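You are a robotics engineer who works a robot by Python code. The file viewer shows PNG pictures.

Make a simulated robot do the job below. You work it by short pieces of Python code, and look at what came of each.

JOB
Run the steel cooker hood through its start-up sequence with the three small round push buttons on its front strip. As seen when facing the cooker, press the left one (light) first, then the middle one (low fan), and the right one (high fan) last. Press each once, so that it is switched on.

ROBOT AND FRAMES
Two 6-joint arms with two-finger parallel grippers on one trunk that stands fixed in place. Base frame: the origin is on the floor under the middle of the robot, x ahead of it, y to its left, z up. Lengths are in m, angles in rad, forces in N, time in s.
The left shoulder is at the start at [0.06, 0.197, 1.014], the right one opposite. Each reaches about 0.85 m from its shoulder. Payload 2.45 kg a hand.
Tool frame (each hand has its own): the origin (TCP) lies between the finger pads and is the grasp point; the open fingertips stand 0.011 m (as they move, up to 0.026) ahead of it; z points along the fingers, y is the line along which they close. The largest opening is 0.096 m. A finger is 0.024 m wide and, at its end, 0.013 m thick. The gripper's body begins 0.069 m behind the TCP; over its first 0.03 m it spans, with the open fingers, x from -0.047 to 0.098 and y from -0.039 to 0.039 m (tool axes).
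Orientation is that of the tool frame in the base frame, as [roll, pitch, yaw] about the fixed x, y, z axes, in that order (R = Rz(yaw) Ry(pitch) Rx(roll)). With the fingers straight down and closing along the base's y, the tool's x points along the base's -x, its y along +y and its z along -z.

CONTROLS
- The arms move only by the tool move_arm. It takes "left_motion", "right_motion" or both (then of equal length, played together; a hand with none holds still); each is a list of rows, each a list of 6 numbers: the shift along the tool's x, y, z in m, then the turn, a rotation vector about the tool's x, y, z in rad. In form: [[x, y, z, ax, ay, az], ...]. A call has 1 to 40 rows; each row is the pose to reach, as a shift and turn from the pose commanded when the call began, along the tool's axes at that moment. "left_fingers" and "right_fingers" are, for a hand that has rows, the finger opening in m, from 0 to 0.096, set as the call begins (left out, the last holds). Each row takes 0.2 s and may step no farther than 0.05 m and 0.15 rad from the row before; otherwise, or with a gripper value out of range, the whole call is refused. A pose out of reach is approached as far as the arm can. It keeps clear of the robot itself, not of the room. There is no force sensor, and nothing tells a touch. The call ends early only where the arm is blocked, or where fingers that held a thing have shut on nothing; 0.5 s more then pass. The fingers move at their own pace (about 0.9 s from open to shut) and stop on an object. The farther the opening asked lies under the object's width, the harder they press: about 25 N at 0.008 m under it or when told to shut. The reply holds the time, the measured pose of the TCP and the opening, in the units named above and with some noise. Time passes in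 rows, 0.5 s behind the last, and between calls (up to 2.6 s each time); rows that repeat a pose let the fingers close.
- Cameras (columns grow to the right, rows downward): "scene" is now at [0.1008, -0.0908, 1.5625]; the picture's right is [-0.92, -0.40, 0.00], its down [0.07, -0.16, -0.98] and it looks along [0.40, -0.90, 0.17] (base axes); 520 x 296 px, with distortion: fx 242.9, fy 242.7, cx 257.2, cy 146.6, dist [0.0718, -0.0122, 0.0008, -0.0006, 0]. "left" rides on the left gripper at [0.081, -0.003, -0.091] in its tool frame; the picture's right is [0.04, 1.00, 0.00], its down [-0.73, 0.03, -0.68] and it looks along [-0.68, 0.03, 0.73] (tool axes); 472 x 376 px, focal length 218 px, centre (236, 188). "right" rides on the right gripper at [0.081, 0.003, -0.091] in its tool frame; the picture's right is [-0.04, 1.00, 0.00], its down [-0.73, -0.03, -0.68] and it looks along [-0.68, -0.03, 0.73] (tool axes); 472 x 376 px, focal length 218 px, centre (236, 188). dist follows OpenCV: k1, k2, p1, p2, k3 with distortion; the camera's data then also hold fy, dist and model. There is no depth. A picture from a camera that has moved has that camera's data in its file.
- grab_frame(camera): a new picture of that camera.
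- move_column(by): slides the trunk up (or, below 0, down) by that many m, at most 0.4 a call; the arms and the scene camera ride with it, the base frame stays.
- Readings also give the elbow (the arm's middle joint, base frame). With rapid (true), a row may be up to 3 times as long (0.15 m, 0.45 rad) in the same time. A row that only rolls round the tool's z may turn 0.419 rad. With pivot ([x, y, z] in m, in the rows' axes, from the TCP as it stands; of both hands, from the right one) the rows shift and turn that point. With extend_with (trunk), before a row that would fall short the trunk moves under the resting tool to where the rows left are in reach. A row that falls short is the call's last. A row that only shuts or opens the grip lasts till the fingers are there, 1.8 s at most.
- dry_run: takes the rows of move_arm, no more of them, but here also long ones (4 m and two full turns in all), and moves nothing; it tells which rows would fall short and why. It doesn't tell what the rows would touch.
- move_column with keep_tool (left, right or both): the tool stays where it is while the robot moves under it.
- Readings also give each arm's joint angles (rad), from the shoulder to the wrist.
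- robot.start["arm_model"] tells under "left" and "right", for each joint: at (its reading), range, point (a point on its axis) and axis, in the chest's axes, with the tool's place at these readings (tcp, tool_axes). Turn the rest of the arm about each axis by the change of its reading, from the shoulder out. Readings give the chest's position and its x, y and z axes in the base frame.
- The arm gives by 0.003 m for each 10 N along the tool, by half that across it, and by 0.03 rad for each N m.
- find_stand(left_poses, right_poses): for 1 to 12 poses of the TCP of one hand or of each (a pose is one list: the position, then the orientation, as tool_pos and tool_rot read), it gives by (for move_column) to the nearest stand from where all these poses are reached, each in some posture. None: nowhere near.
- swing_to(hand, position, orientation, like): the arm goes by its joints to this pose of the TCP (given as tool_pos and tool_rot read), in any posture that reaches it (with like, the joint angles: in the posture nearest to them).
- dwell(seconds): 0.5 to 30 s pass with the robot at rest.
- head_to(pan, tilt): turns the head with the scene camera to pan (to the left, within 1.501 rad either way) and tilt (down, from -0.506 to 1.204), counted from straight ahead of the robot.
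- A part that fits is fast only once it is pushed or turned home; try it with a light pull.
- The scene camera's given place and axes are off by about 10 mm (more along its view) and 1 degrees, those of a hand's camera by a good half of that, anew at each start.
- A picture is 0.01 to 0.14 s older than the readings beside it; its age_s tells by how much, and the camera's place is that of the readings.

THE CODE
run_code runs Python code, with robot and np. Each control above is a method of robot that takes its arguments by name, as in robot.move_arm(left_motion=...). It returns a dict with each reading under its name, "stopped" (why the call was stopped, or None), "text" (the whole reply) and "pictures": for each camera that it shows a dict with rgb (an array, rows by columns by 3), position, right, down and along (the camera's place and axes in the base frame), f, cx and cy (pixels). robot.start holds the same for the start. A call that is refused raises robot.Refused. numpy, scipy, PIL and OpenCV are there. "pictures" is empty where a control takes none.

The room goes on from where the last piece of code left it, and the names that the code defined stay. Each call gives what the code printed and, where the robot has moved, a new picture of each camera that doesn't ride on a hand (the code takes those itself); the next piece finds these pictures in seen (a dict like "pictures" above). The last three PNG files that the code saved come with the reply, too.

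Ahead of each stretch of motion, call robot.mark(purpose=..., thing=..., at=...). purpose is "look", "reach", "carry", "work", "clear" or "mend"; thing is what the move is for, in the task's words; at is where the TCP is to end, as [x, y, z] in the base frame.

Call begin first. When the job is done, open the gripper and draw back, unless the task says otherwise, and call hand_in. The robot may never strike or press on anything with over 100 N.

Request:
begin()

```text
The code runs in /workdir/runs/start0.
time: 0.0
left_tool_pos: [0.4145, 0.1977, 1.2521]
left_tool_rot: [3.14, 0.0, 3.141]
left_finger_gap: 0.0959
left_joint angles: [-0.421, 0.283, 0.0, 0.972, -0.353, 2.009, 0.29]
left_elbow: [0.1774, 0.2546, 1.3251]
right_tool_pos: [0.5241, -0.1968, 1.0807]
right_tool_rot: [-3.14, 0.0, -3.141]
right_finger_gap: 0.096
right_joint angles: [-0.211, 0.482, 0.0, 1.241, -0.342, 1.499, 0.25]
right_elbow: [0.2411, -0.2568, 1.2907]
trunk travel left (down, up): [-0.489, 0.101]
chest position: [0.0009, 0.0001, 1.012]
chest axes: [[1.0, 0.0, -0.0006], [0.0, 1.0, 0.0], [0.0006, 0.0, 1.0]]
head pan, tilt: [-1.157, -0.176]
at 0 s; pictures: scene
```

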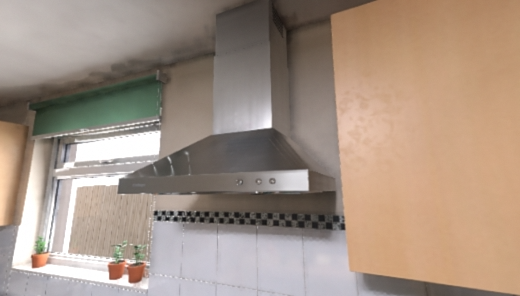

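```python
from PIL import Image
import json
s=robot.start
for k,v in s.items():
    if k not in('pictures','text'): print(k,v)
print(s['text'])
for c in ['scene','left','right']:
    r=robot.grab_frame(camera=c)
    p=r['pictures'][c]
    print(c,{k:v for k,v in p.items() if k!='rgb'})
    Image.fromarray(p['rgb']).resize((p['rgb'].shape[1]*2,p['rgb'].shape[0]*2),Image.LANCZOS).save(c+'.png')
    globals()['p0_'+c]=p
```

```text
stopped None
time 0.0
left_tool_pos [0.4145, 0.1977, 1.2521]
left_tool_rot [3.14, 0.0, 3.141]
left_finger_gap 0.0959
left_joint angles [-0.421, 0.283, 0.0, 0.972, -0.353, 2.009, 0.29]
left_elbow [0.1774, 0.2546, 1.3251]
right_tool_pos [0.5241, -0.1968, 1.0807]
right_tool_rot [-3.14, 0.0, -3.141]
right_finger_gap 0.096
right_joint angles [-0.211, 0.482, 0.0, 1.241, -0.342, 1.499, 0.25]
right_elbow [0.2411, -0.2568, 1.2907]
trunk travel left (down, up) [-0.489, 0.101]
chest position [0.0009, 0.0001, 1.012]
chest axes [[1.0, 0.0, -0.0006], [0.0, 1.0, 0.0], [0.0006, 0.0, 1.0]]
head pan, tilt [-1.157, -0.176]
arm_model {'left': {'at': [-0.42062, 0.28344, 0.0, 0.97128, -0.35308, 2.0094, 0.2892], 'range': [[-2.25147, 2.25147], [-1.46608, 2.05949], [0.0, 0.0], [0.03491, 2.56563], [-2.86234, 2.86234], [-2.00713, 2.00713], [-3.00197, 3.00197]], 'point': [[0.0595, 0.143, -0.147], [0.0594, 0.1972, 0.0015], [0.085, 0.2195, 0.0961], [0.1758, 0.255, 0.3121], [0.2449, 0.2473, 0.3811], [0.4131, 0.1972, 0.4636], [0.4132, 0.1972, 0.3936]], 'axis': [[-0.0005, 0.3429, 0.9394], [0.4086, 0.8575, -0.3128], [0.0, 0.0, 0.0], [0.4086, 0.8575, -0.3128], [-0.8674, 0.2581, -0.4255], [0.2852, 0.9585, 0.0001], [-0.001, 0.0002, 1.0]], 'slides': [False, False, False, False, False, False, False], 'tcp': [0.4133, 0.1972, 0.242], 'tool_axes': [[-1.0, 0.0, -0.001], [0.0, 1.0, -0.0002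], [0.001, -0.0002, -1.0]]}, 'right': {'at': [-0.21101, 0.48136, 0.0, 1.2418, -0.34243, 1.49924, 0.24958], 'range': [[-2.25147, 2.25147], [-1.46608, 2.05949], [0.0, 0.0], [0.03491, 2.56563], [-2.86234, 2.86234], [-2.00713, 2.00713], [-3.00197, 3.00197]], 'point': [[0.0595, -0.143, -0.147], [0.0594, -0.1972, 0.0015], [0.1048, -0.2186, 0.0885], [0.2416, -0.2566, 0.2784], [0.335, -0.2451, 0.3052], [0.5225, -0.1973, 0.2915], [0.5225, -0.1973, 0.2215]], 'axis': [[0.0005, 0.3429, -0.9394], [-0.2096, 0.9185, 0.3352], [0.0, 0.0, 0.0], [-0.2096, 0.9185, 0.3352], [0.9666, 0.2465, -0.0709], [-0.2471, 0.969, 0.0003], [0.0005, 0.0004, -1.0]], 'slides': [False, False, False, False, False, False, False], 'tcp': [0.5226, -0.1972, 0.0699], 'tool_axes': [[-1.0, 0.0, -0.0005], [0.0, 1.0, 0.0004], [0.0005, 0.0004, -1.0]]}}
time: 0.0
left_tool_pos: [0.4145, 0.1977, 1.2521]
left_tool_rot: [3.14, 0.0, 3.141]
left_finger_gap: 0.0959
left_joint angles: [-0.421, 0.283, 0.0, 0.972, -0.353, 2.009, 0.29]
left_elbow: [0.1774, 0.2546, 1.3251]
right_tool_pos: [0.5241, -0.1968, 1.0807]
right_tool_rot: [-3.14, 0.0, -3.141]
right_finger_gap: 0.096
right_joint angles: [-0.211, 0.482, 0.0, 1.241, -0.342, 1.499, 0.25]
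right_elbow: [0.2411, -0.2568, 1.2907]
trunk travel left (down, up): [-0.489, 0.101]
chest position: [0.0009, 0.0001, 1.012]
chest axes: [[1.0, 0.0, -0.0006], [0.0, 1.0, 0.0], [0.0006, 0.0, 1.0]]
head pan, tilt: [-1.157, -0.176]
scene {'position': array([ 0.1008, -0.0908,  1.5625]), 'right': array([-9.159e-01, -4.014e-01,  5.000e-04]), 'down': array([ 0.0697, -0.1603, -0.9846]), 'along': array([ 0.3953, -0.9017,  0.1748]), 'f': 242.9, 'cx': 257.2, 'cy': 146.6, 'fy': 242.7, 'dist': array([ 0.0718, -0.0122,  0.0008, -0.0006,  0.    ]), 'model': 'radial', 'age_s': 0.045}
left {'position': array([0.3336, 0.1947, 1.3429]), 'right': array([-0.0389,  0.9992, -0.0011]), 'down': array([0.7321, 0.0292, 0.6807]), 'along': array([ 0.6801,  0.0257, -0.7327]), 'f': 218.0, 'cx': 236.0, 'cy': 188.0, 'age_s': 0.018}
right {'position': array([ 0.4431, -0.1937,  1.1707]), 'right': array([3.990e-02, 9.992e-01, 9.000e-04]), 'down': array([ 0.7334, -0.0299,  0.6792]), 'along': array([ 0.6787, -0.0264, -0.734 ]), 'f': 218.0, 'cx': 236.0, 'cy': 188.0, 'age_s': 0.027}
at 0 s; pictures: scene.png, left.png, right.png
```

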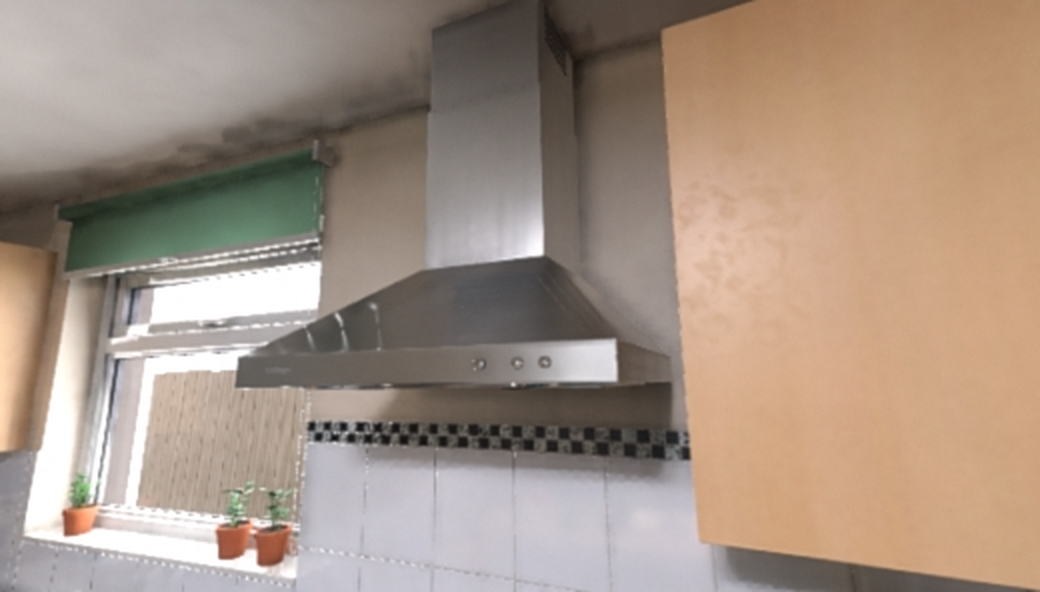

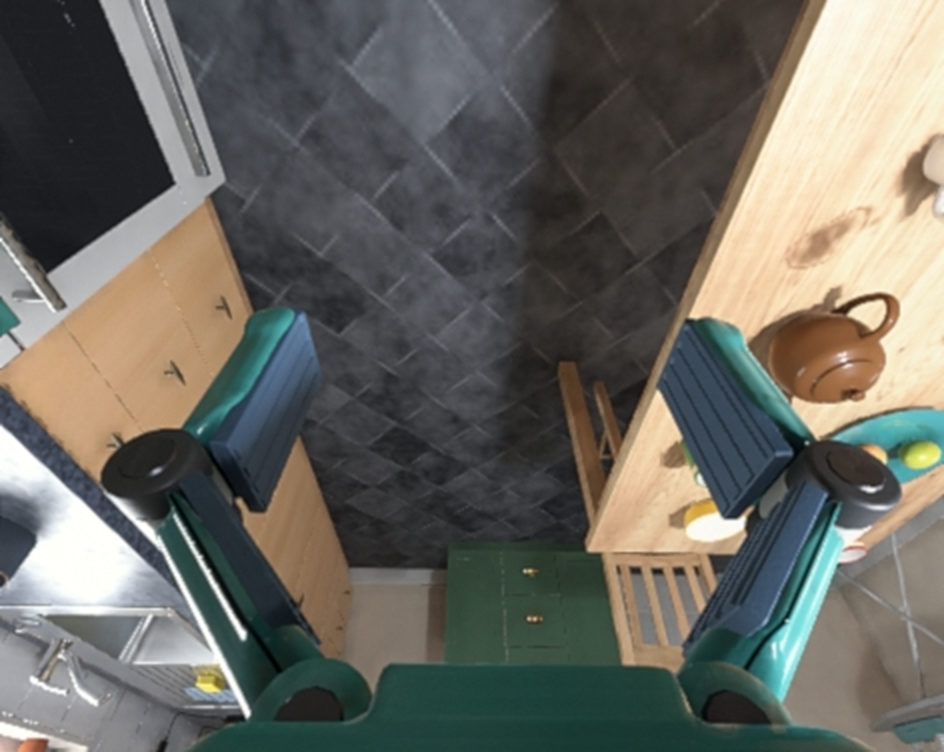

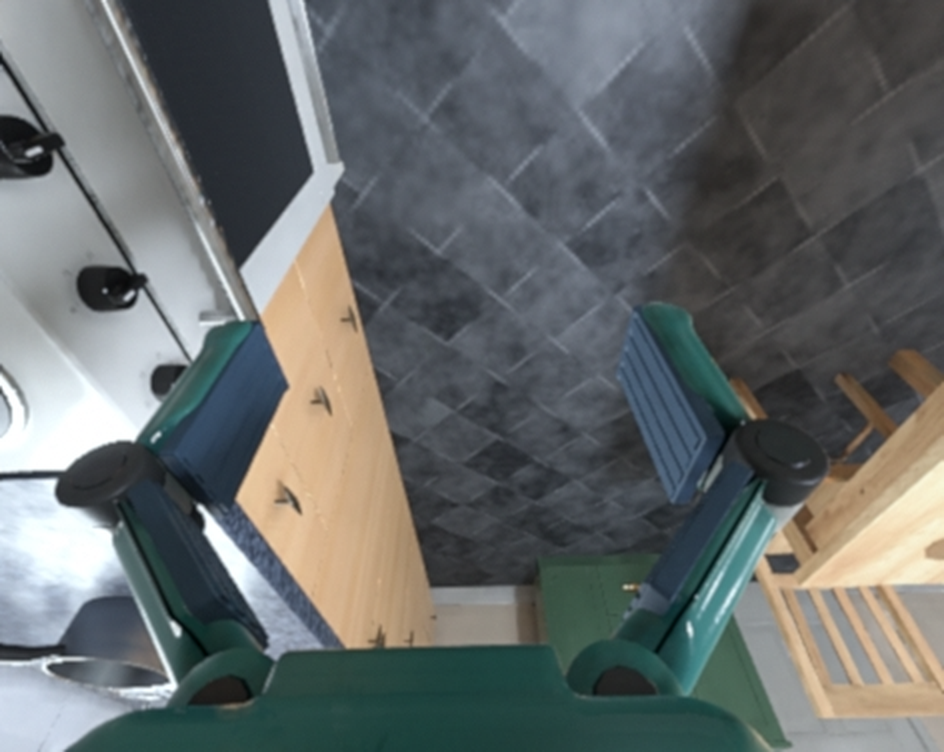

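```python
import cv2
from scipy.spatial.transform import Rotation as Rot
def avg(cam,n=8):
    ps=[robot.grab_frame(camera=cam)['pictures'][cam] for _ in range(n)]
    p=dict(ps[-1]); p['rgb']=np.mean([q['rgb'].astype(float) for q in ps],0)
    for k in ['position','right','down','along']: p[k]=np.mean([q[k] for q in ps],0)
    return p
def crop(p,x0,y0,x1,y1,s,name):
    a=np.clip(p['rgb'],0,255).astype(np.uint8)[y0:y1,x0:x1]
    Image.fromarray(a).resize(((x1-x0)*s,(y1-y0)*s),Image.BICUBIC).save(name)
def ray(p,u,v):
    K=np.array([[p['f'],0,p['cx']],[0,p.get('fy',p['f']),p['cy']],[0,0,1.]])
    d=np.array(p.get('dist',np.zeros(5)),float)
    x,y=cv2.undistortPoints(np.array([[[u,v]]],float),K,d)[0,0]
    r=p['along']+x*p['right']+y*p['down']
    return r/np.linalg.norm(r)
def proj(p,X):
    d=np.array(X)-p['position']
    c=np.array([d@p['right'],d@p['down'],d@p['along']])
    K=np.array([[p['f'],0,p['cx']],[0,p.get('fy',p['f']),p['cy']],[0,0,1.]])
    return cv2.projectPoints(c[None],np.zeros(3),np.zeros(3),K,np.array(p.get('dist',np.zeros(5)),float))[0][0,0]
A=avg('scene')
crop(A,220,155,340,205,9,'a.png')
crop(A,100,110,360,240,4,'b.png')
print(robot.grab_frame(camera='scene')['text'])
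```

```text
taken
at 0 s; pictures: a.png, b.png
```

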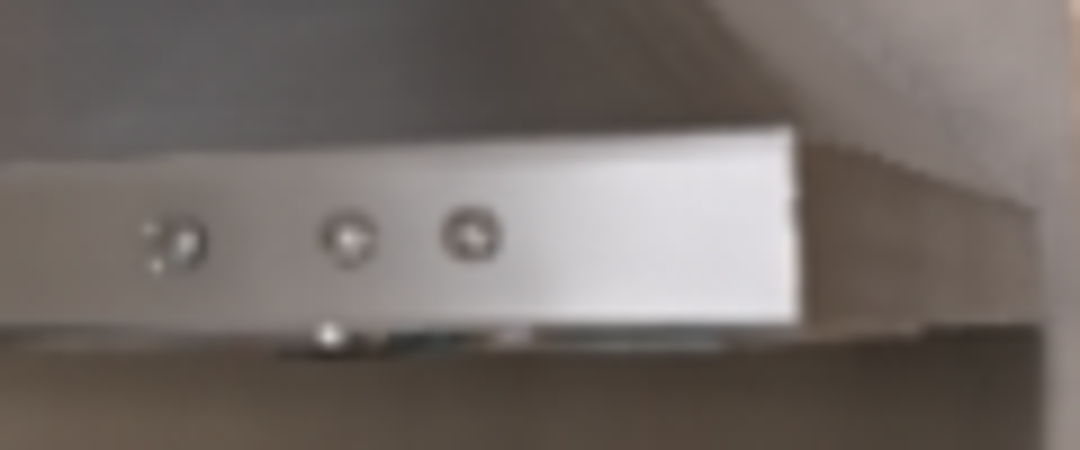

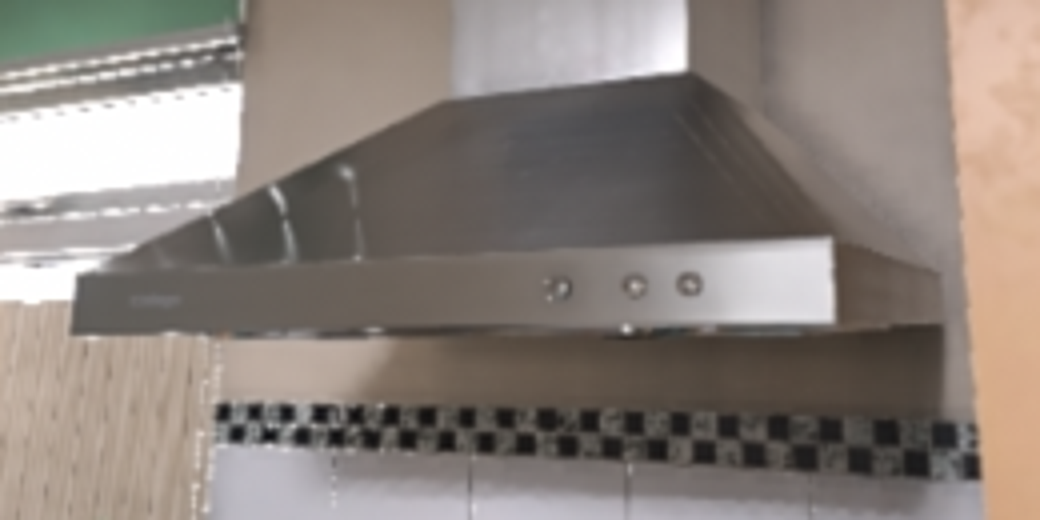

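```python
def c2p(x,y,x0,y0,s): return (x0+(x+.5)/s-.5, y0+(y+.5)/s-.5)
ptsA={'L':c2p(177,242,220,155,9),'M':c2p(349,239,220,155,9),'R':c2p(471,235,220,155,9),
'TR':c2p(794,127,220,155,9),'BR':c2p(800,322,220,155,9),'TL':c2p(76,274,100,110,4),'BL':c2p(71,335,100,110,4),
'TRb':c2p(1038,209,220,155,9),'BRb':c2p(1040,322,220,155,9)}
for k,(u,v) in ptsA.items():
    r=ray(A,u,v); print(k,round(u,1),round(v,1),r.round(4), (A['position']+r*(-0.5/r[1])).round(4))
for y in [-0.55,-0.6,-0.65,-0.7]:
    r=ray(A,*ptsA['L']); X=A['position']+r*((y-A['position'][1])/r[1])
    for name,xa in [('camup',[0,0,1]),('camdown',[0,0,-1]),('cam+x',[1,0,0]),('cam-x',[-1,0,0])]:
        z=np.array([0,-1.,0]); x=np.array(xa,float); R=np.c_[x,np.cross(z,x),z]
        e=Rot.from_matrix(R).as_euler('xyz')
        print(y,name,X.round(3),robot.find_stand(right_poses=[list(X)+list(e)])['text'])
```

```text
L 239.2 181.4 [ 0.4669 -0.8837  0.0333] [ 0.365  -0.5908  1.5813]
M 258.3 181.1 [ 0.397  -0.9172  0.0347] [ 0.3172 -0.5908  1.5814]
R 271.9 180.7 [ 0.3458 -0.9376  0.0365] [ 0.2852 -0.5908  1.582 ]
TR 307.8 168.7 [ 0.2063 -0.9749  0.0836] [ 0.2066 -0.5908  1.6054]
BR 308.4 190.3 [ 0.2078 -0.9782 -0.0014] [ 0.207  -0.5908  1.5618]
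TL 118.6 178.1 [ 0.7941 -0.6062  0.0432] [ 0.7558 -0.5908  1.5981]
BL 117.4 193.4 [ 0.794  -0.6078 -0.009 ] [ 0.754  -0.5908  1.5551]
TRb 334.9 177.8 [ 0.1074 -0.9931  0.0469] [ 0.1549 -0.5908  1.5861]
BRb 335.1 190.3 [ 1.095e-01 -9.940e-01 -7.000e-04] [ 0.1559 -0.5908  1.5622]
-0.55 camup [ 0.343 -0.55   1.58 ] by: 0.1
-0.55 camdown [ 0.343 -0.55   1.58 ] by: 0.1
-0.55 cam+x [ 0.343 -0.55   1.58 ] by: 0.1
-0.55 cam-x [ 0.343 -0.55   1.58 ] by: 0.1
-0.6 camup [ 0.37  -0.6    1.582] by: 0.1
-0.6 camdown [ 0.37  -0.6    1.582] by: 0.1
-0.6 cam+x [ 0.37  -0.6    1.582] by: 0.1
-0.6 cam-x [ 0.37  -0.6    1.582] by: 0.1
-0.65 camup [ 0.396 -0.65   1.584] by: None
-0.65 camdown [ 0.396 -0.65   1.584] by: None
-0.65 cam+x [ 0.396 -0.65   1.584] by: None
-0.65 cam-x [ 0.396 -0.65   1.584] by: None
-0.7 camup [ 0.423 -0.7    1.585] by: None
-0.7 camdown [ 0.423 -0.7    1.585] by: None
-0.7 cam+x [ 0.423 -0.7    1.585] by: None
-0.7 cam-x [ 0.423 -0.7    1.585] by: None
at 0 s; pictures: scene
```

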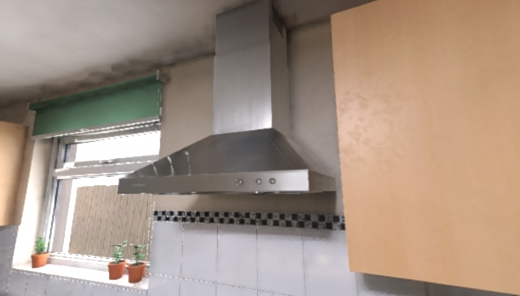

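```python
import warnings; warnings.filterwarnings('ignore')
robot.mark(purpose='reach',thing='left push button (light) of the cooker hood',at=[0.524,-0.197,1.181])
r=robot.move_column(by=0.1); print(r['text']); last=r
B=avg('scene')
print({k:v for k,v in B.items() if k!='rgb'})
crop(B,220,195,340,245,9,'a.png')
crop(B,100,140,360,270,4,'b.png')
```

```text
time: 1.7
left_tool_pos: [0.4156, 0.197, 1.3518]
left_tool_rot: [3.14, -0.002, 3.141]
left_finger_gap: 0.0959
left_joint angles: [-0.421, 0.283, 0.0, 0.974, -0.353, 2.009, 0.29]
left_elbow: [0.1744, 0.2559, 1.4275]
right_tool_pos: [0.5247, -0.1981, 1.1792]
right_tool_rot: [-3.14, -0.001, -3.141]
right_finger_gap: 0.096
right_joint angles: [-0.209, 0.482, 0.0, 1.241, -0.342, 1.497, 0.25]
right_elbow: [0.2444, -0.2553, 1.3929]
trunk travel left (down, up): [-0.589, 0.001]
chest position: [0.0014, 0.0004, 1.1133]
chest axes: [[1.0, 0.0, -0.0009], [0.0, 1.0, 0.0], [0.0009, 0.0, 1.0]]
head pan, tilt: [-1.157, -0.176]
{'position': array([ 0.1012, -0.0908,  1.6622]), 'right': array([-9.159e-01, -4.014e-01,  8.000e-04]), 'down': array([ 0.0694, -0.1603, -0.9846]), 'along': array([ 0.3954, -0.9018,  0.1747]), 'f': 242.9, 'cx': 257.2, 'cy': 146.6, 'fy': 242.7, 'dist': array([ 0.0718, -0.0122,  0.0008, -0.0006,  0.    ]), 'model': 'radial', 'age_s': 0.044}
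at 2 s; pictures: scene, a.png, b.png
```

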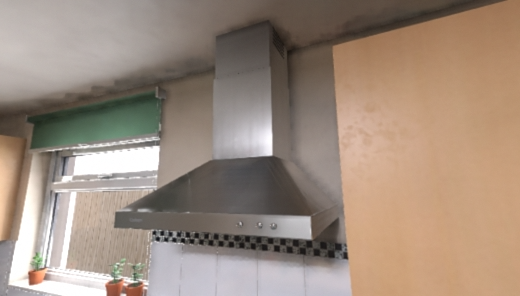

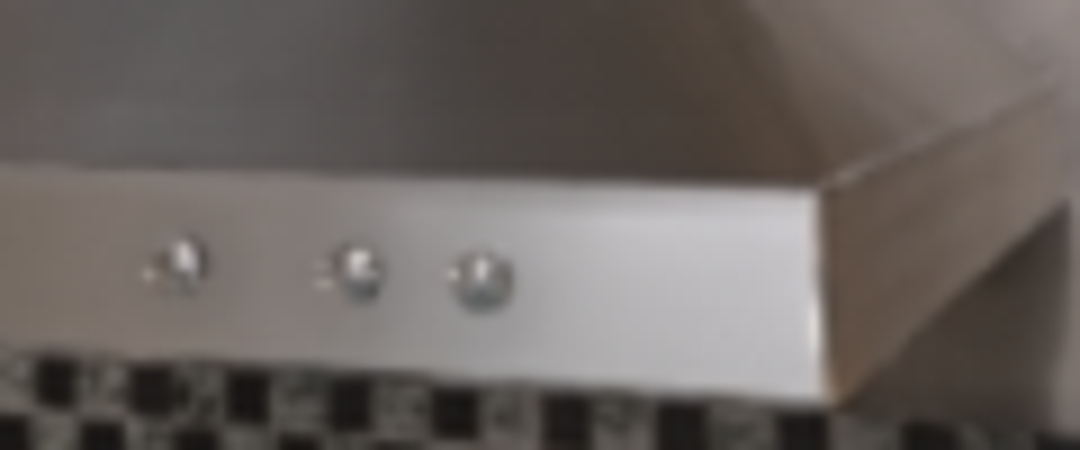

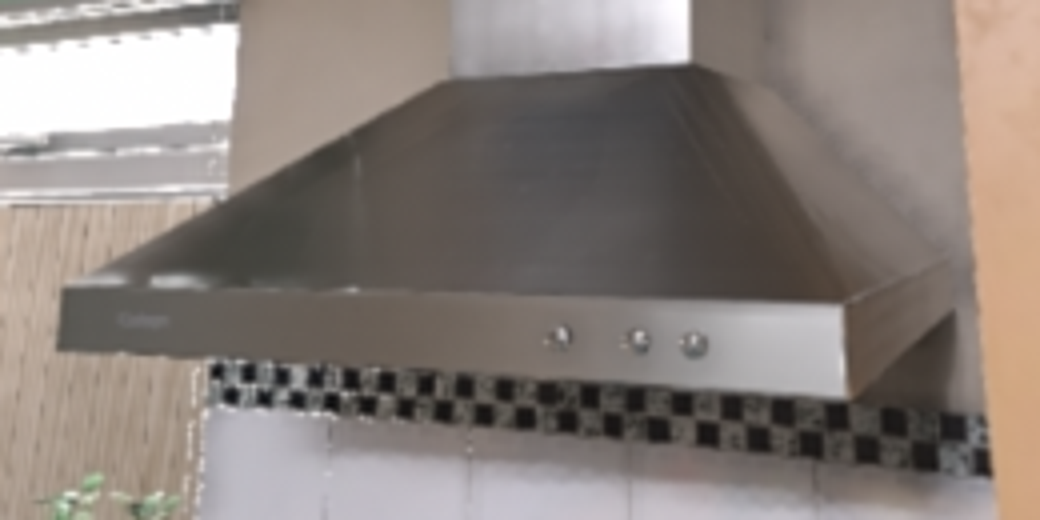

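```python
ptsB={'L':c2p(178,264,220,195,9),'M':c2p(353,272,220,195,9),'R':c2p(481,279,220,195,9),
'TR':c2p(818,189,220,195,9),'BR':c2p(828,403,220,195,9),'TL':c2p(62,287,100,140,4),'BL':c2p(56,350,100,140,4),
'TRb':c2p(1060,80,220,195,9),'BRb':c2p(1066,196,220,195,9)}
ptsA['cab']=(331,14); ptsB['cab']=(334,45)
def tri(obs):
    M=np.zeros((3,3));b=np.zeros(3)
    for o,r in obs:
        P=np.eye(3)-np.outer(r,r);M+=P;b+=P@o
    X=np.linalg.solve(M,b)
    return X,[round(float(np.linalg.norm(np.cross(X-o,r))),4) for o,r in obs]
P={}
for k in ptsB:
    X,e=tri([(A['position'],ray(A,*ptsA[k])),(B['position'],ray(B,*ptsB[k]))]);P[k]=X
    print(k,X.round(4),e)
```

```text
L [ 0.3839 -0.6283  1.5828] [0.0008, 0.0008]
M [ 0.3346 -0.6317  1.583 ] [0.0003, 0.0003]
R [ 0.2992 -0.6301  1.5835] [0.0005, 0.0005]
TR [ 0.2145 -0.6306  1.6088] [0.0006, 0.0006]
BR [ 0.2143 -0.6289  1.5617] [0.0008, 0.0008]
TL [ 0.8065 -0.6299  1.6009] [0.0003, 0.0003]
BL [ 0.8139 -0.637   1.5545] [0.0002, 0.0002]
TRb [ 0.2108 -1.1204  1.6112] [0.0013, 0.0013]
BRb [ 0.2132 -1.1294  1.5619] [0.002, 0.002]
cab [ 0.162  -0.7785  2.0776] [0.0021, 0.0021]
at 2 s; pictures: none, as the robot has not moved
```

```python
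from scipy.spatial.transform import Slerp
g=robot.grab_frame(camera='right'); print(g.keys())
print([robot.grab_frame(camera='right')['pictures']['right']['position'] for _ in range(4)])
def Rm(e): return Rot.from_euler('xyz',e).as_matrix()
cmdP=np.array(last['right_tool_pos']); cmdR=Rm(last['right_tool_rot'])
z=np.array([0,-1.,0]); x=np.array([0,0,-1.]); R1=np.c_[x,np.cross(z,x),z]
def rows_from(poses):
    return [list(cmdR.T@(p-cmdP))+list(Rot.from_matrix(cmdR.T@R).as_rotvec()) for p,R in poses]
def ease(n): 
    t=np.arange(1,n+1)/n; return t*t*(3-2*t)
def arc(p1,R1,n,back=0.0):
    sl=Slerp([0,1],Rot.from_matrix([cmdR,R1]))
    w0=cmdP-back*cmdR[:,2]; w1=p1-back*R1[:,2]
    out=[]
    for t in ease(n):
        R=sl(t).as_matrix(); out.append((w0+(w1-w0)*t+back*R[:,2],R))
    return out
pre=np.array([0.384,-0.49,1.583])
poses=arc(pre,R1,23,back=0.15)
print(np.array([p for p,_ in poses]).round(3))
ext=[(np.array(q),R1) for q in [[0.384,-0.55,1.583],[0.384,-0.615,1.583],[0.335,-0.57,1.583],[0.335,-0.615,1.583],[0.299,-0.57,1.583],[0.299,-0.615,1.583]]]
d=robot.dry_run(right_motion=rows_from(poses+ext)); print(d)
from scipy.optimize import least_squares
am=robot.start['arm_model']['right']
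def fk(q,chest=np.array([0.0014,0.0004,1.1133])):
    T=np.eye(4)
    for i in range(7):
        a=np.array(am['axis'][i]);p=np.array(am['point'][i])
        R=Rot.from_rotvec(a*(q[i]-am['at'][i])).as_matrix()
        M=np.eye(4);M[:3,:3]=R;M[:3,3]=p-R@p;T=T@M
    return T[:3,:3]@am['tcp']+T[:3,3]+chest, T[:3,:3]@np.array(am['tool_axes']).T
def ik(p,R,q0):
    def f(q):
        a,b=fk(q); return np.r_[a-p,0.2*Rot.from_matrix(b.T@R).as_rotvec(),1e-4*(q-q0)]
    s=least_squares(f,q0); return s.x,np.linalg.norm(s.fun[:6])
q=np.array(last['right_joint angles'])
for p,R in poses+ext:
    q,e=ik(p,R,q); print(q.round(2),round(e,4))
```

```text
dict_keys(['stopped', 'text', 'taken', 'pictures'])
[array([ 0.4431, -0.1952,  1.2694]), array([ 0.4431, -0.1952,  1.2694]), array([ 0.4431, -0.1952,  1.2694]), array([ 0.4431, -0.1952,  1.2694])]
[[ 0.525 -0.2    1.181]
 [ 0.526 -0.205  1.185]
 [ 0.526 -0.213  1.192]
 [ 0.527 -0.225  1.201]
 [ 0.528 -0.239  1.213]
 [ 0.528 -0.255  1.228]
 [ 0.527 -0.274  1.246]
 [ 0.525 -0.294  1.267]
 [ 0.521 -0.315  1.29 ]
 [ 0.516 -0.337  1.315]
 [ 0.509 -0.358  1.342]
 [ 0.5   -0.379  1.37 ]
 [ 0.489 -0.399  1.399]
 [ 0.476 -0.418  1.428]
 [ 0.463 -0.434  1.456]
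 [ 0.449 -0.448  1.483]
 [ 0.435 -0.46   1.507]
 [ 0.421 -0.47   1.529]
 [ 0.409 -0.477  1.547]
 [ 0.399 -0.483  1.563]
 [ 0.391 -0.487  1.574]
 [ 0.386 -0.489  1.581]
 [ 0.384 -0.49   1.583]]
{'stopped': None, 'text': 'every row is in reach', 'every row is in reach': '', 'pictures': {}}
[-0.21  0.48 -0.    1.25 -0.35  1.49  0.26] 0.0
[-0.21  0.47  0.    1.26 -0.38  1.48  0.28] 0.0
[-0.21  0.45  0.    1.27 -0.41  1.47  0.31] 0.0
[-0.22  0.42  0.    1.28 -0.46  1.46  0.36] 0.0
[-0.23  0.4   0.    1.29 -0.53  1.45  0.41] 0.0
[-0.24  0.37  0.    1.3  -0.6   1.45  0.48] 0.0
[-0.25  0.33  0.    1.31 -0.69  1.45  0.54] 0.0
[-0.26  0.3   0.    1.31 -0.78  1.45  0.62] 0.0
[-0.27  0.27  0.    1.31 -0.89  1.47  0.69] 0.0
[-0.28  0.24  0.    1.31 -0.99  1.48  0.75] 0.0
[-0.29  0.22  0.    1.31 -1.1   1.51  0.82] 0.0
[-0.29  0.2  -0.    1.29 -1.21  1.54  0.88] 0.0
[-0.3   0.18  0.    1.28 -1.32  1.56  0.93] 0.0
[-0.3   0.16 -0.    1.26 -1.43  1.59  0.97] 0.0
[-0.3   0.15 -0.    1.24 -1.53  1.62  1.  ] 0.0
[-0.3   0.15 -0.    1.21 -1.63  1.64  1.03] 0.0
[-0.3   0.14 -0.    1.18 -1.72  1.66  1.06] 0.0
[-0.3   0.14 -0.    1.15 -1.8   1.67  1.08] 0.0
[-0.29  0.14 -0.    1.12 -1.87  1.68  1.09] 0.0
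[-0.29  0.14 -0.    1.09 -1.92  1.68  1.1 ] 0.0
[-0.28  0.15 -0.    1.06 -1.97  1.68  1.11] 0.0
[-0.28  0.15 -0.    1.05 -1.99  1.69  1.12] 0.0
[-0.28  0.15  0.    1.04 -2.    1.69  1.12] 0.0
[-0.11  0.15  0.    0.95 -1.93  1.51  1.1 ] 0.0
[ 0.07  0.22  0.    0.77 -1.83  1.32  1.03] 0.0
[-0.07 -0.    0.    1.12 -1.91  1.48  1.12] 0.0
[ 0.09  0.03  0.    1.01 -1.84  1.32  1.09] 0.0
[-0.08 -0.11  0.    1.24 -1.92  1.49  1.13] 0.0
[ 0.1  -0.08  0.    1.14 -1.83  1.32  1.11] 0.0
at 2 s; pictures: scene
```

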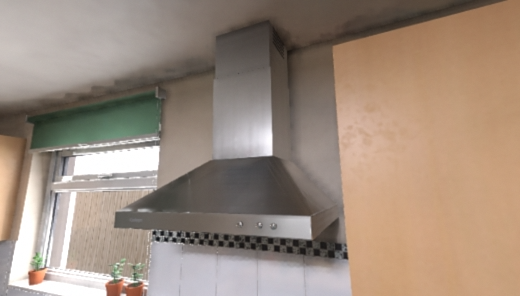

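```python
def go(poses,fingers=None):
    global cmdP,cmdR,last
    kw={} if fingers is None else {'right_fingers':fingers}
    r=robot.move_arm(right_motion=rows_from(poses),**kw)
    cmdP,cmdR=np.array(poses[-1][0]),poses[-1][1]; last=r
    Rr=Rm(r['right_tool_rot'])
    print('stopped',r['stopped'],'t',r['time'],'cmd',cmdP.round(4),'meas',r['right_tool_pos'],'rot err',Rot.from_matrix(Rr@cmdR.T).as_rotvec().round(4),'gap',r['right_finger_gap'],r['right_joint angles'],r['chest position'])
    return r
robot.mark(purpose='reach',thing='left push button (light) of the cooker hood',at=list(pre))
r=go(poses,0.0); print(r['text'])
H1=avg('right'); S1=avg('scene'); r1=r
print({k:v for k,v in H1.items() if k!='rgb'})
crop(H1,0,0,472,376,2,'a.png'); crop(S1,100,150,360,296,4,'b.png')
for k in P: print(k,proj(H1,P[k]).round(1))
```

```text
stopped None t 6.8 cmd [ 0.384 -0.49   1.583] meas [0.3834, -0.4914, 1.5839] rot err [ 0.0011  0.0036 -0.0004] gap 0.0 [-0.283, 0.152, 0.0, 1.031, -2.004, 1.686, 1.105] [0.0012, 0.0005, 1.1133]
time: 6.8
left_tool_pos: [0.4155, 0.1951, 1.3527]
left_tool_rot: [3.14, 0.0, 3.141]
left_finger_gap: 0.0959
left_joint angles: [-0.421, 0.284, 0.0, 0.97, -0.353, 2.011, 0.29]
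left_elbow: [0.1767, 0.2544, 1.424]
right_tool_pos: [0.3834, -0.4914, 1.5839]
right_tool_rot: [-1.854, 1.567, 2.858]
right_finger_gap: 0.0
right_joint angles: [-0.283, 0.152, 0.0, 1.031, -2.004, 1.686, 1.105]
right_elbow: [0.1446, -0.2875, 1.4267]
right joints allow a turn about the tool's z of: [1.745, -4.014]
trunk travel left (down, up): [-0.589, 0.001]
chest position: [0.0012, 0.0005, 1.1133]
chest axes: [[1.0, 0.0, -0.0006], [0.0, 1.0, -0.0001], [0.0006, 0.0001, 1.0]]
head pan, tilt: [-1.157, -0.176]
{'position': array([ 0.3856, -0.3989,  1.5002]), 'right': array([ 0.9994, -0.0024,  0.0345]), 'down': array([-0.0237,  0.6783,  0.7343]), 'along': array([-0.0252, -0.7347,  0.678 ]), 'f': 218.0, 'cx': 236.0, 'cy': 188.0, 'age_s': 0.033}
L [237.7  95.8]
M [190.6  96.4]
R [156.9  98.7]
TR [ 89.6 123.6]
BR [65.1 79.7]
TL [643.2  99.1]
BL [703.1  45. ]
TRb [175.5  43.6]
BRb [173.   21.1]
cab [170.7 243.4]
at 7 s; pictures: scene, a.png, b.png
```

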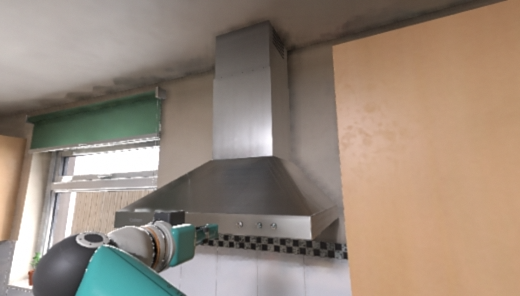

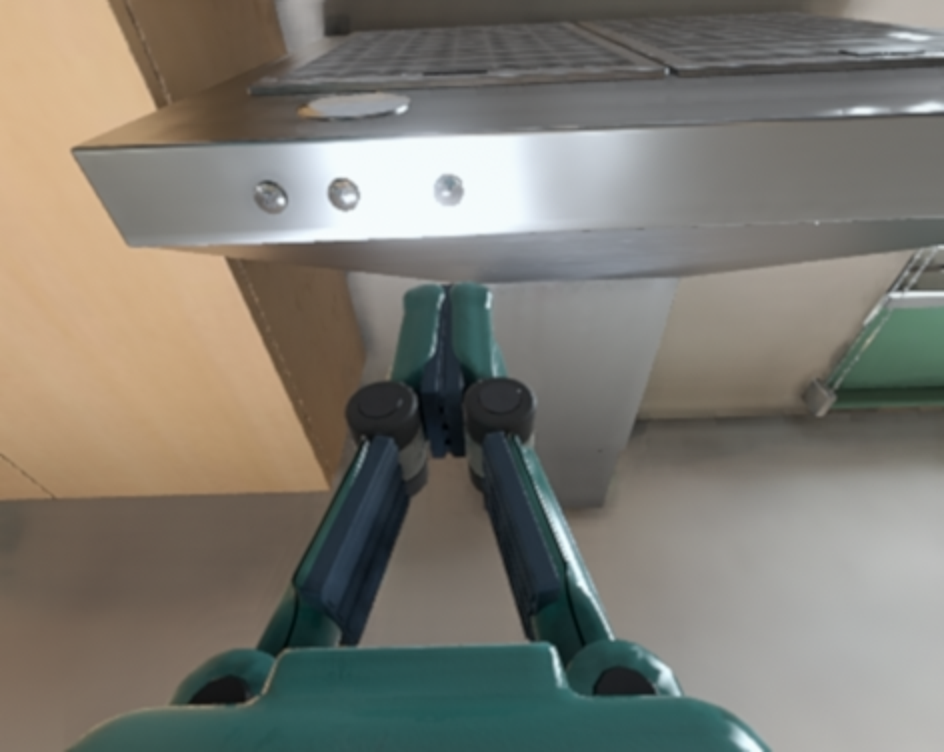

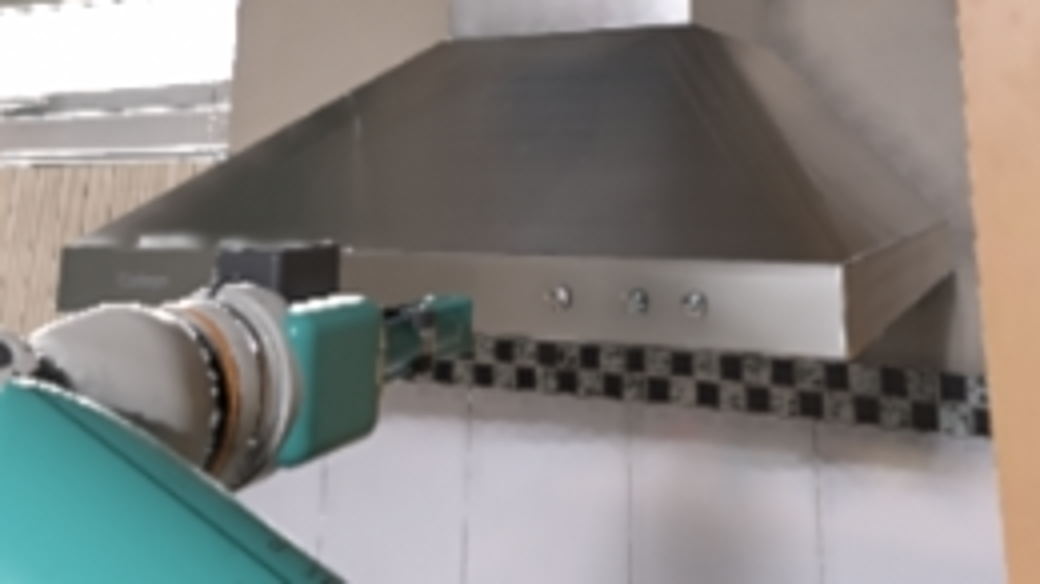

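```python
crop(H1,120,70,260,170,8,'a.png'); crop(H1,20,55,140,135,8,'b.png'); crop(S1,185,205,285,255,11,'c.png')
for dz in [0.011,0.02,0.026]:
    for sx in [1,-1]:
        for sy in [-1,0,1]:
            X=np.array(r1['right_tool_pos'])+Rm(r1['right_tool_rot'])@np.array([0.012*sx,0.013*sy,dz])
            print(dz,sx,sy,proj(H1,X).round(1),proj(S1,X).round(1))
```

```text
0.011 1 -1 [214.2 158.1] [213.7 239.1]
0.011 1 0 [236.8 157.4] [207.9 238.6]
0.011 1 1 [259.6 156.7] [202.2 238.2]
0.011 -1 -1 [218.1 188.7] [214.2 225.6]
0.011 -1 0 [238.1 188.2] [208.4 225.3]
0.011 -1 1 [258.3 187.6] [202.8 225. ]
0.02 1 -1 [215.3 149.5] [216.3 238.2]
0.02 1 0 [236.8 148.8] [210.6 237.8]
0.02 1 1 [258.4 148.1] [205.  237.3]
0.02 -1 -1 [218.9 179.7] [216.8 225. ]
0.02 -1 0 [238.1 179.1] [211.1 224.7]
0.02 -1 1 [257.3 178.6] [205.5 224.4]
0.026 1 -1 [216.  144.2] [218.1 237.7]
0.026 1 0 [236.8 143.5] [212.4 237.2]
0.026 1 1 [257.7 142.8] [206.8 236.8]
0.026 -1 -1 [219.4 174.1] [218.5 224.6]
0.026 -1 0 [238.  173.5] [212.8 224.3]
0.026 -1 1 [256.7 173. ] [207.3 224. ]
at 7 s; pictures: a.png, b.png, c.png
```

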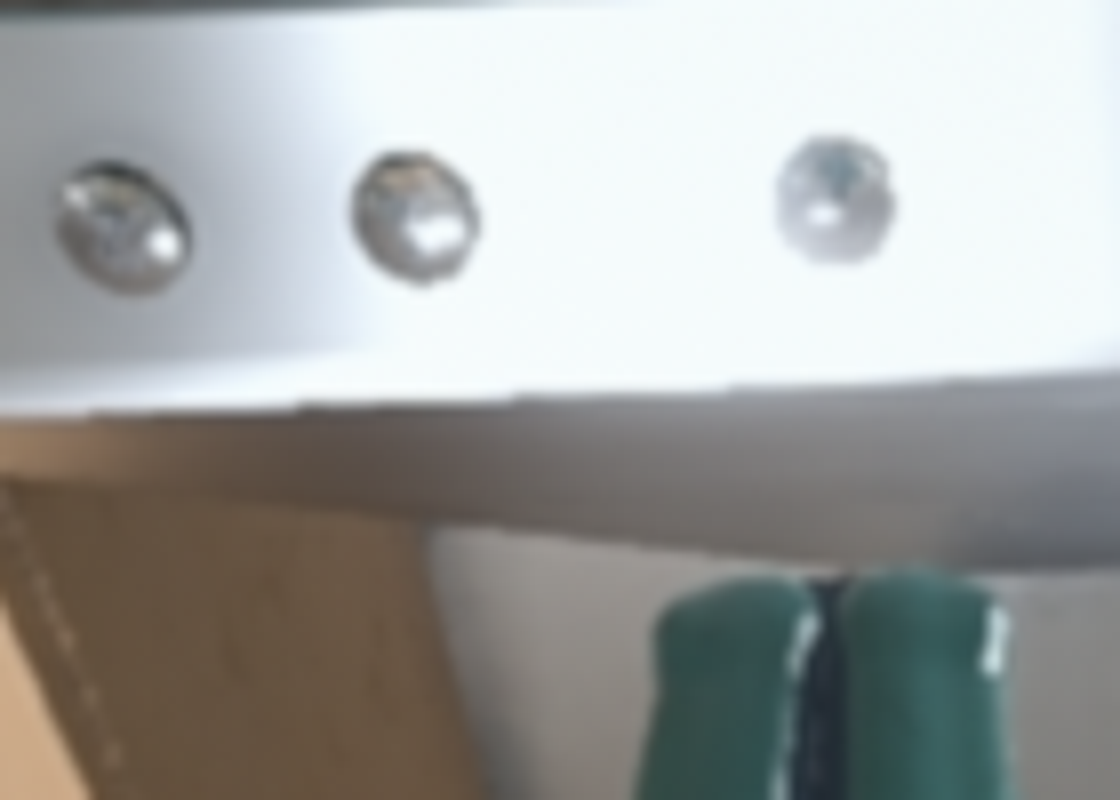

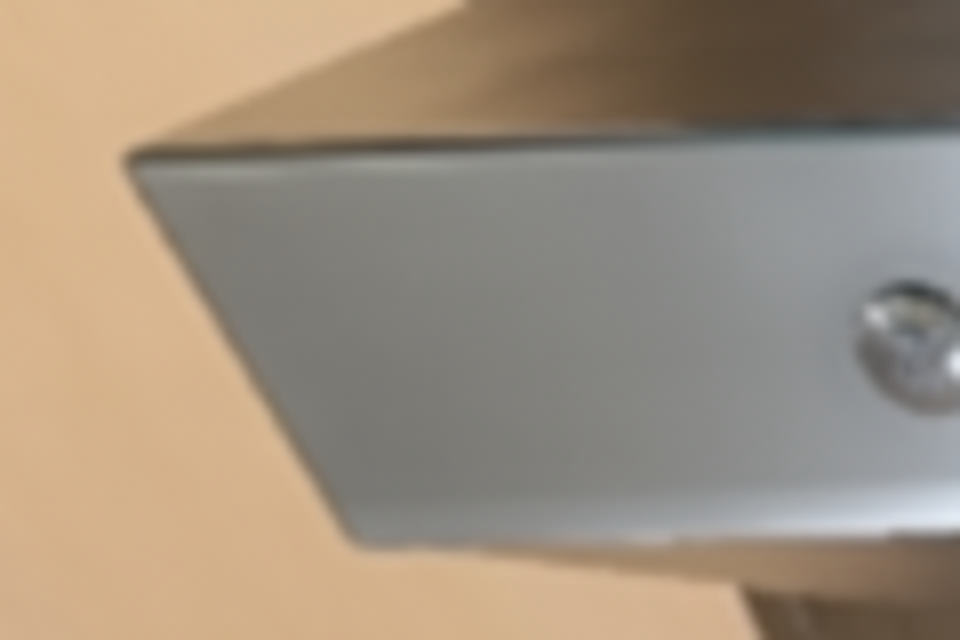

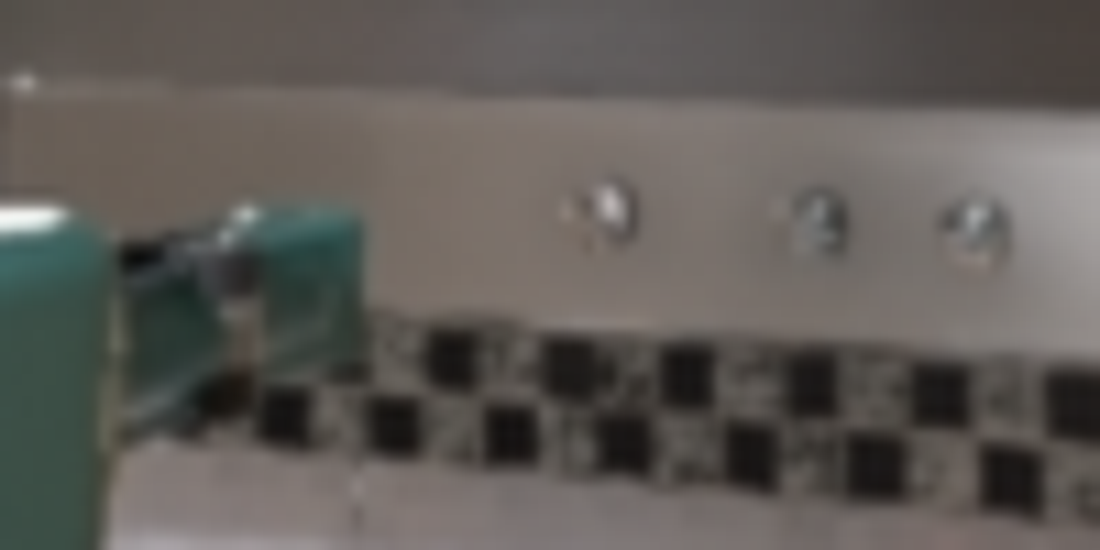

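```python
crop(p0_right,70,140,170,260,8,'a.png'); crop(p0_right,290,140,390,260,8,'b.png'); crop(H1,110,130,340,340,5,'c.png')
```

```text
at 7 s; pictures: a.png, b.png, c.png
```

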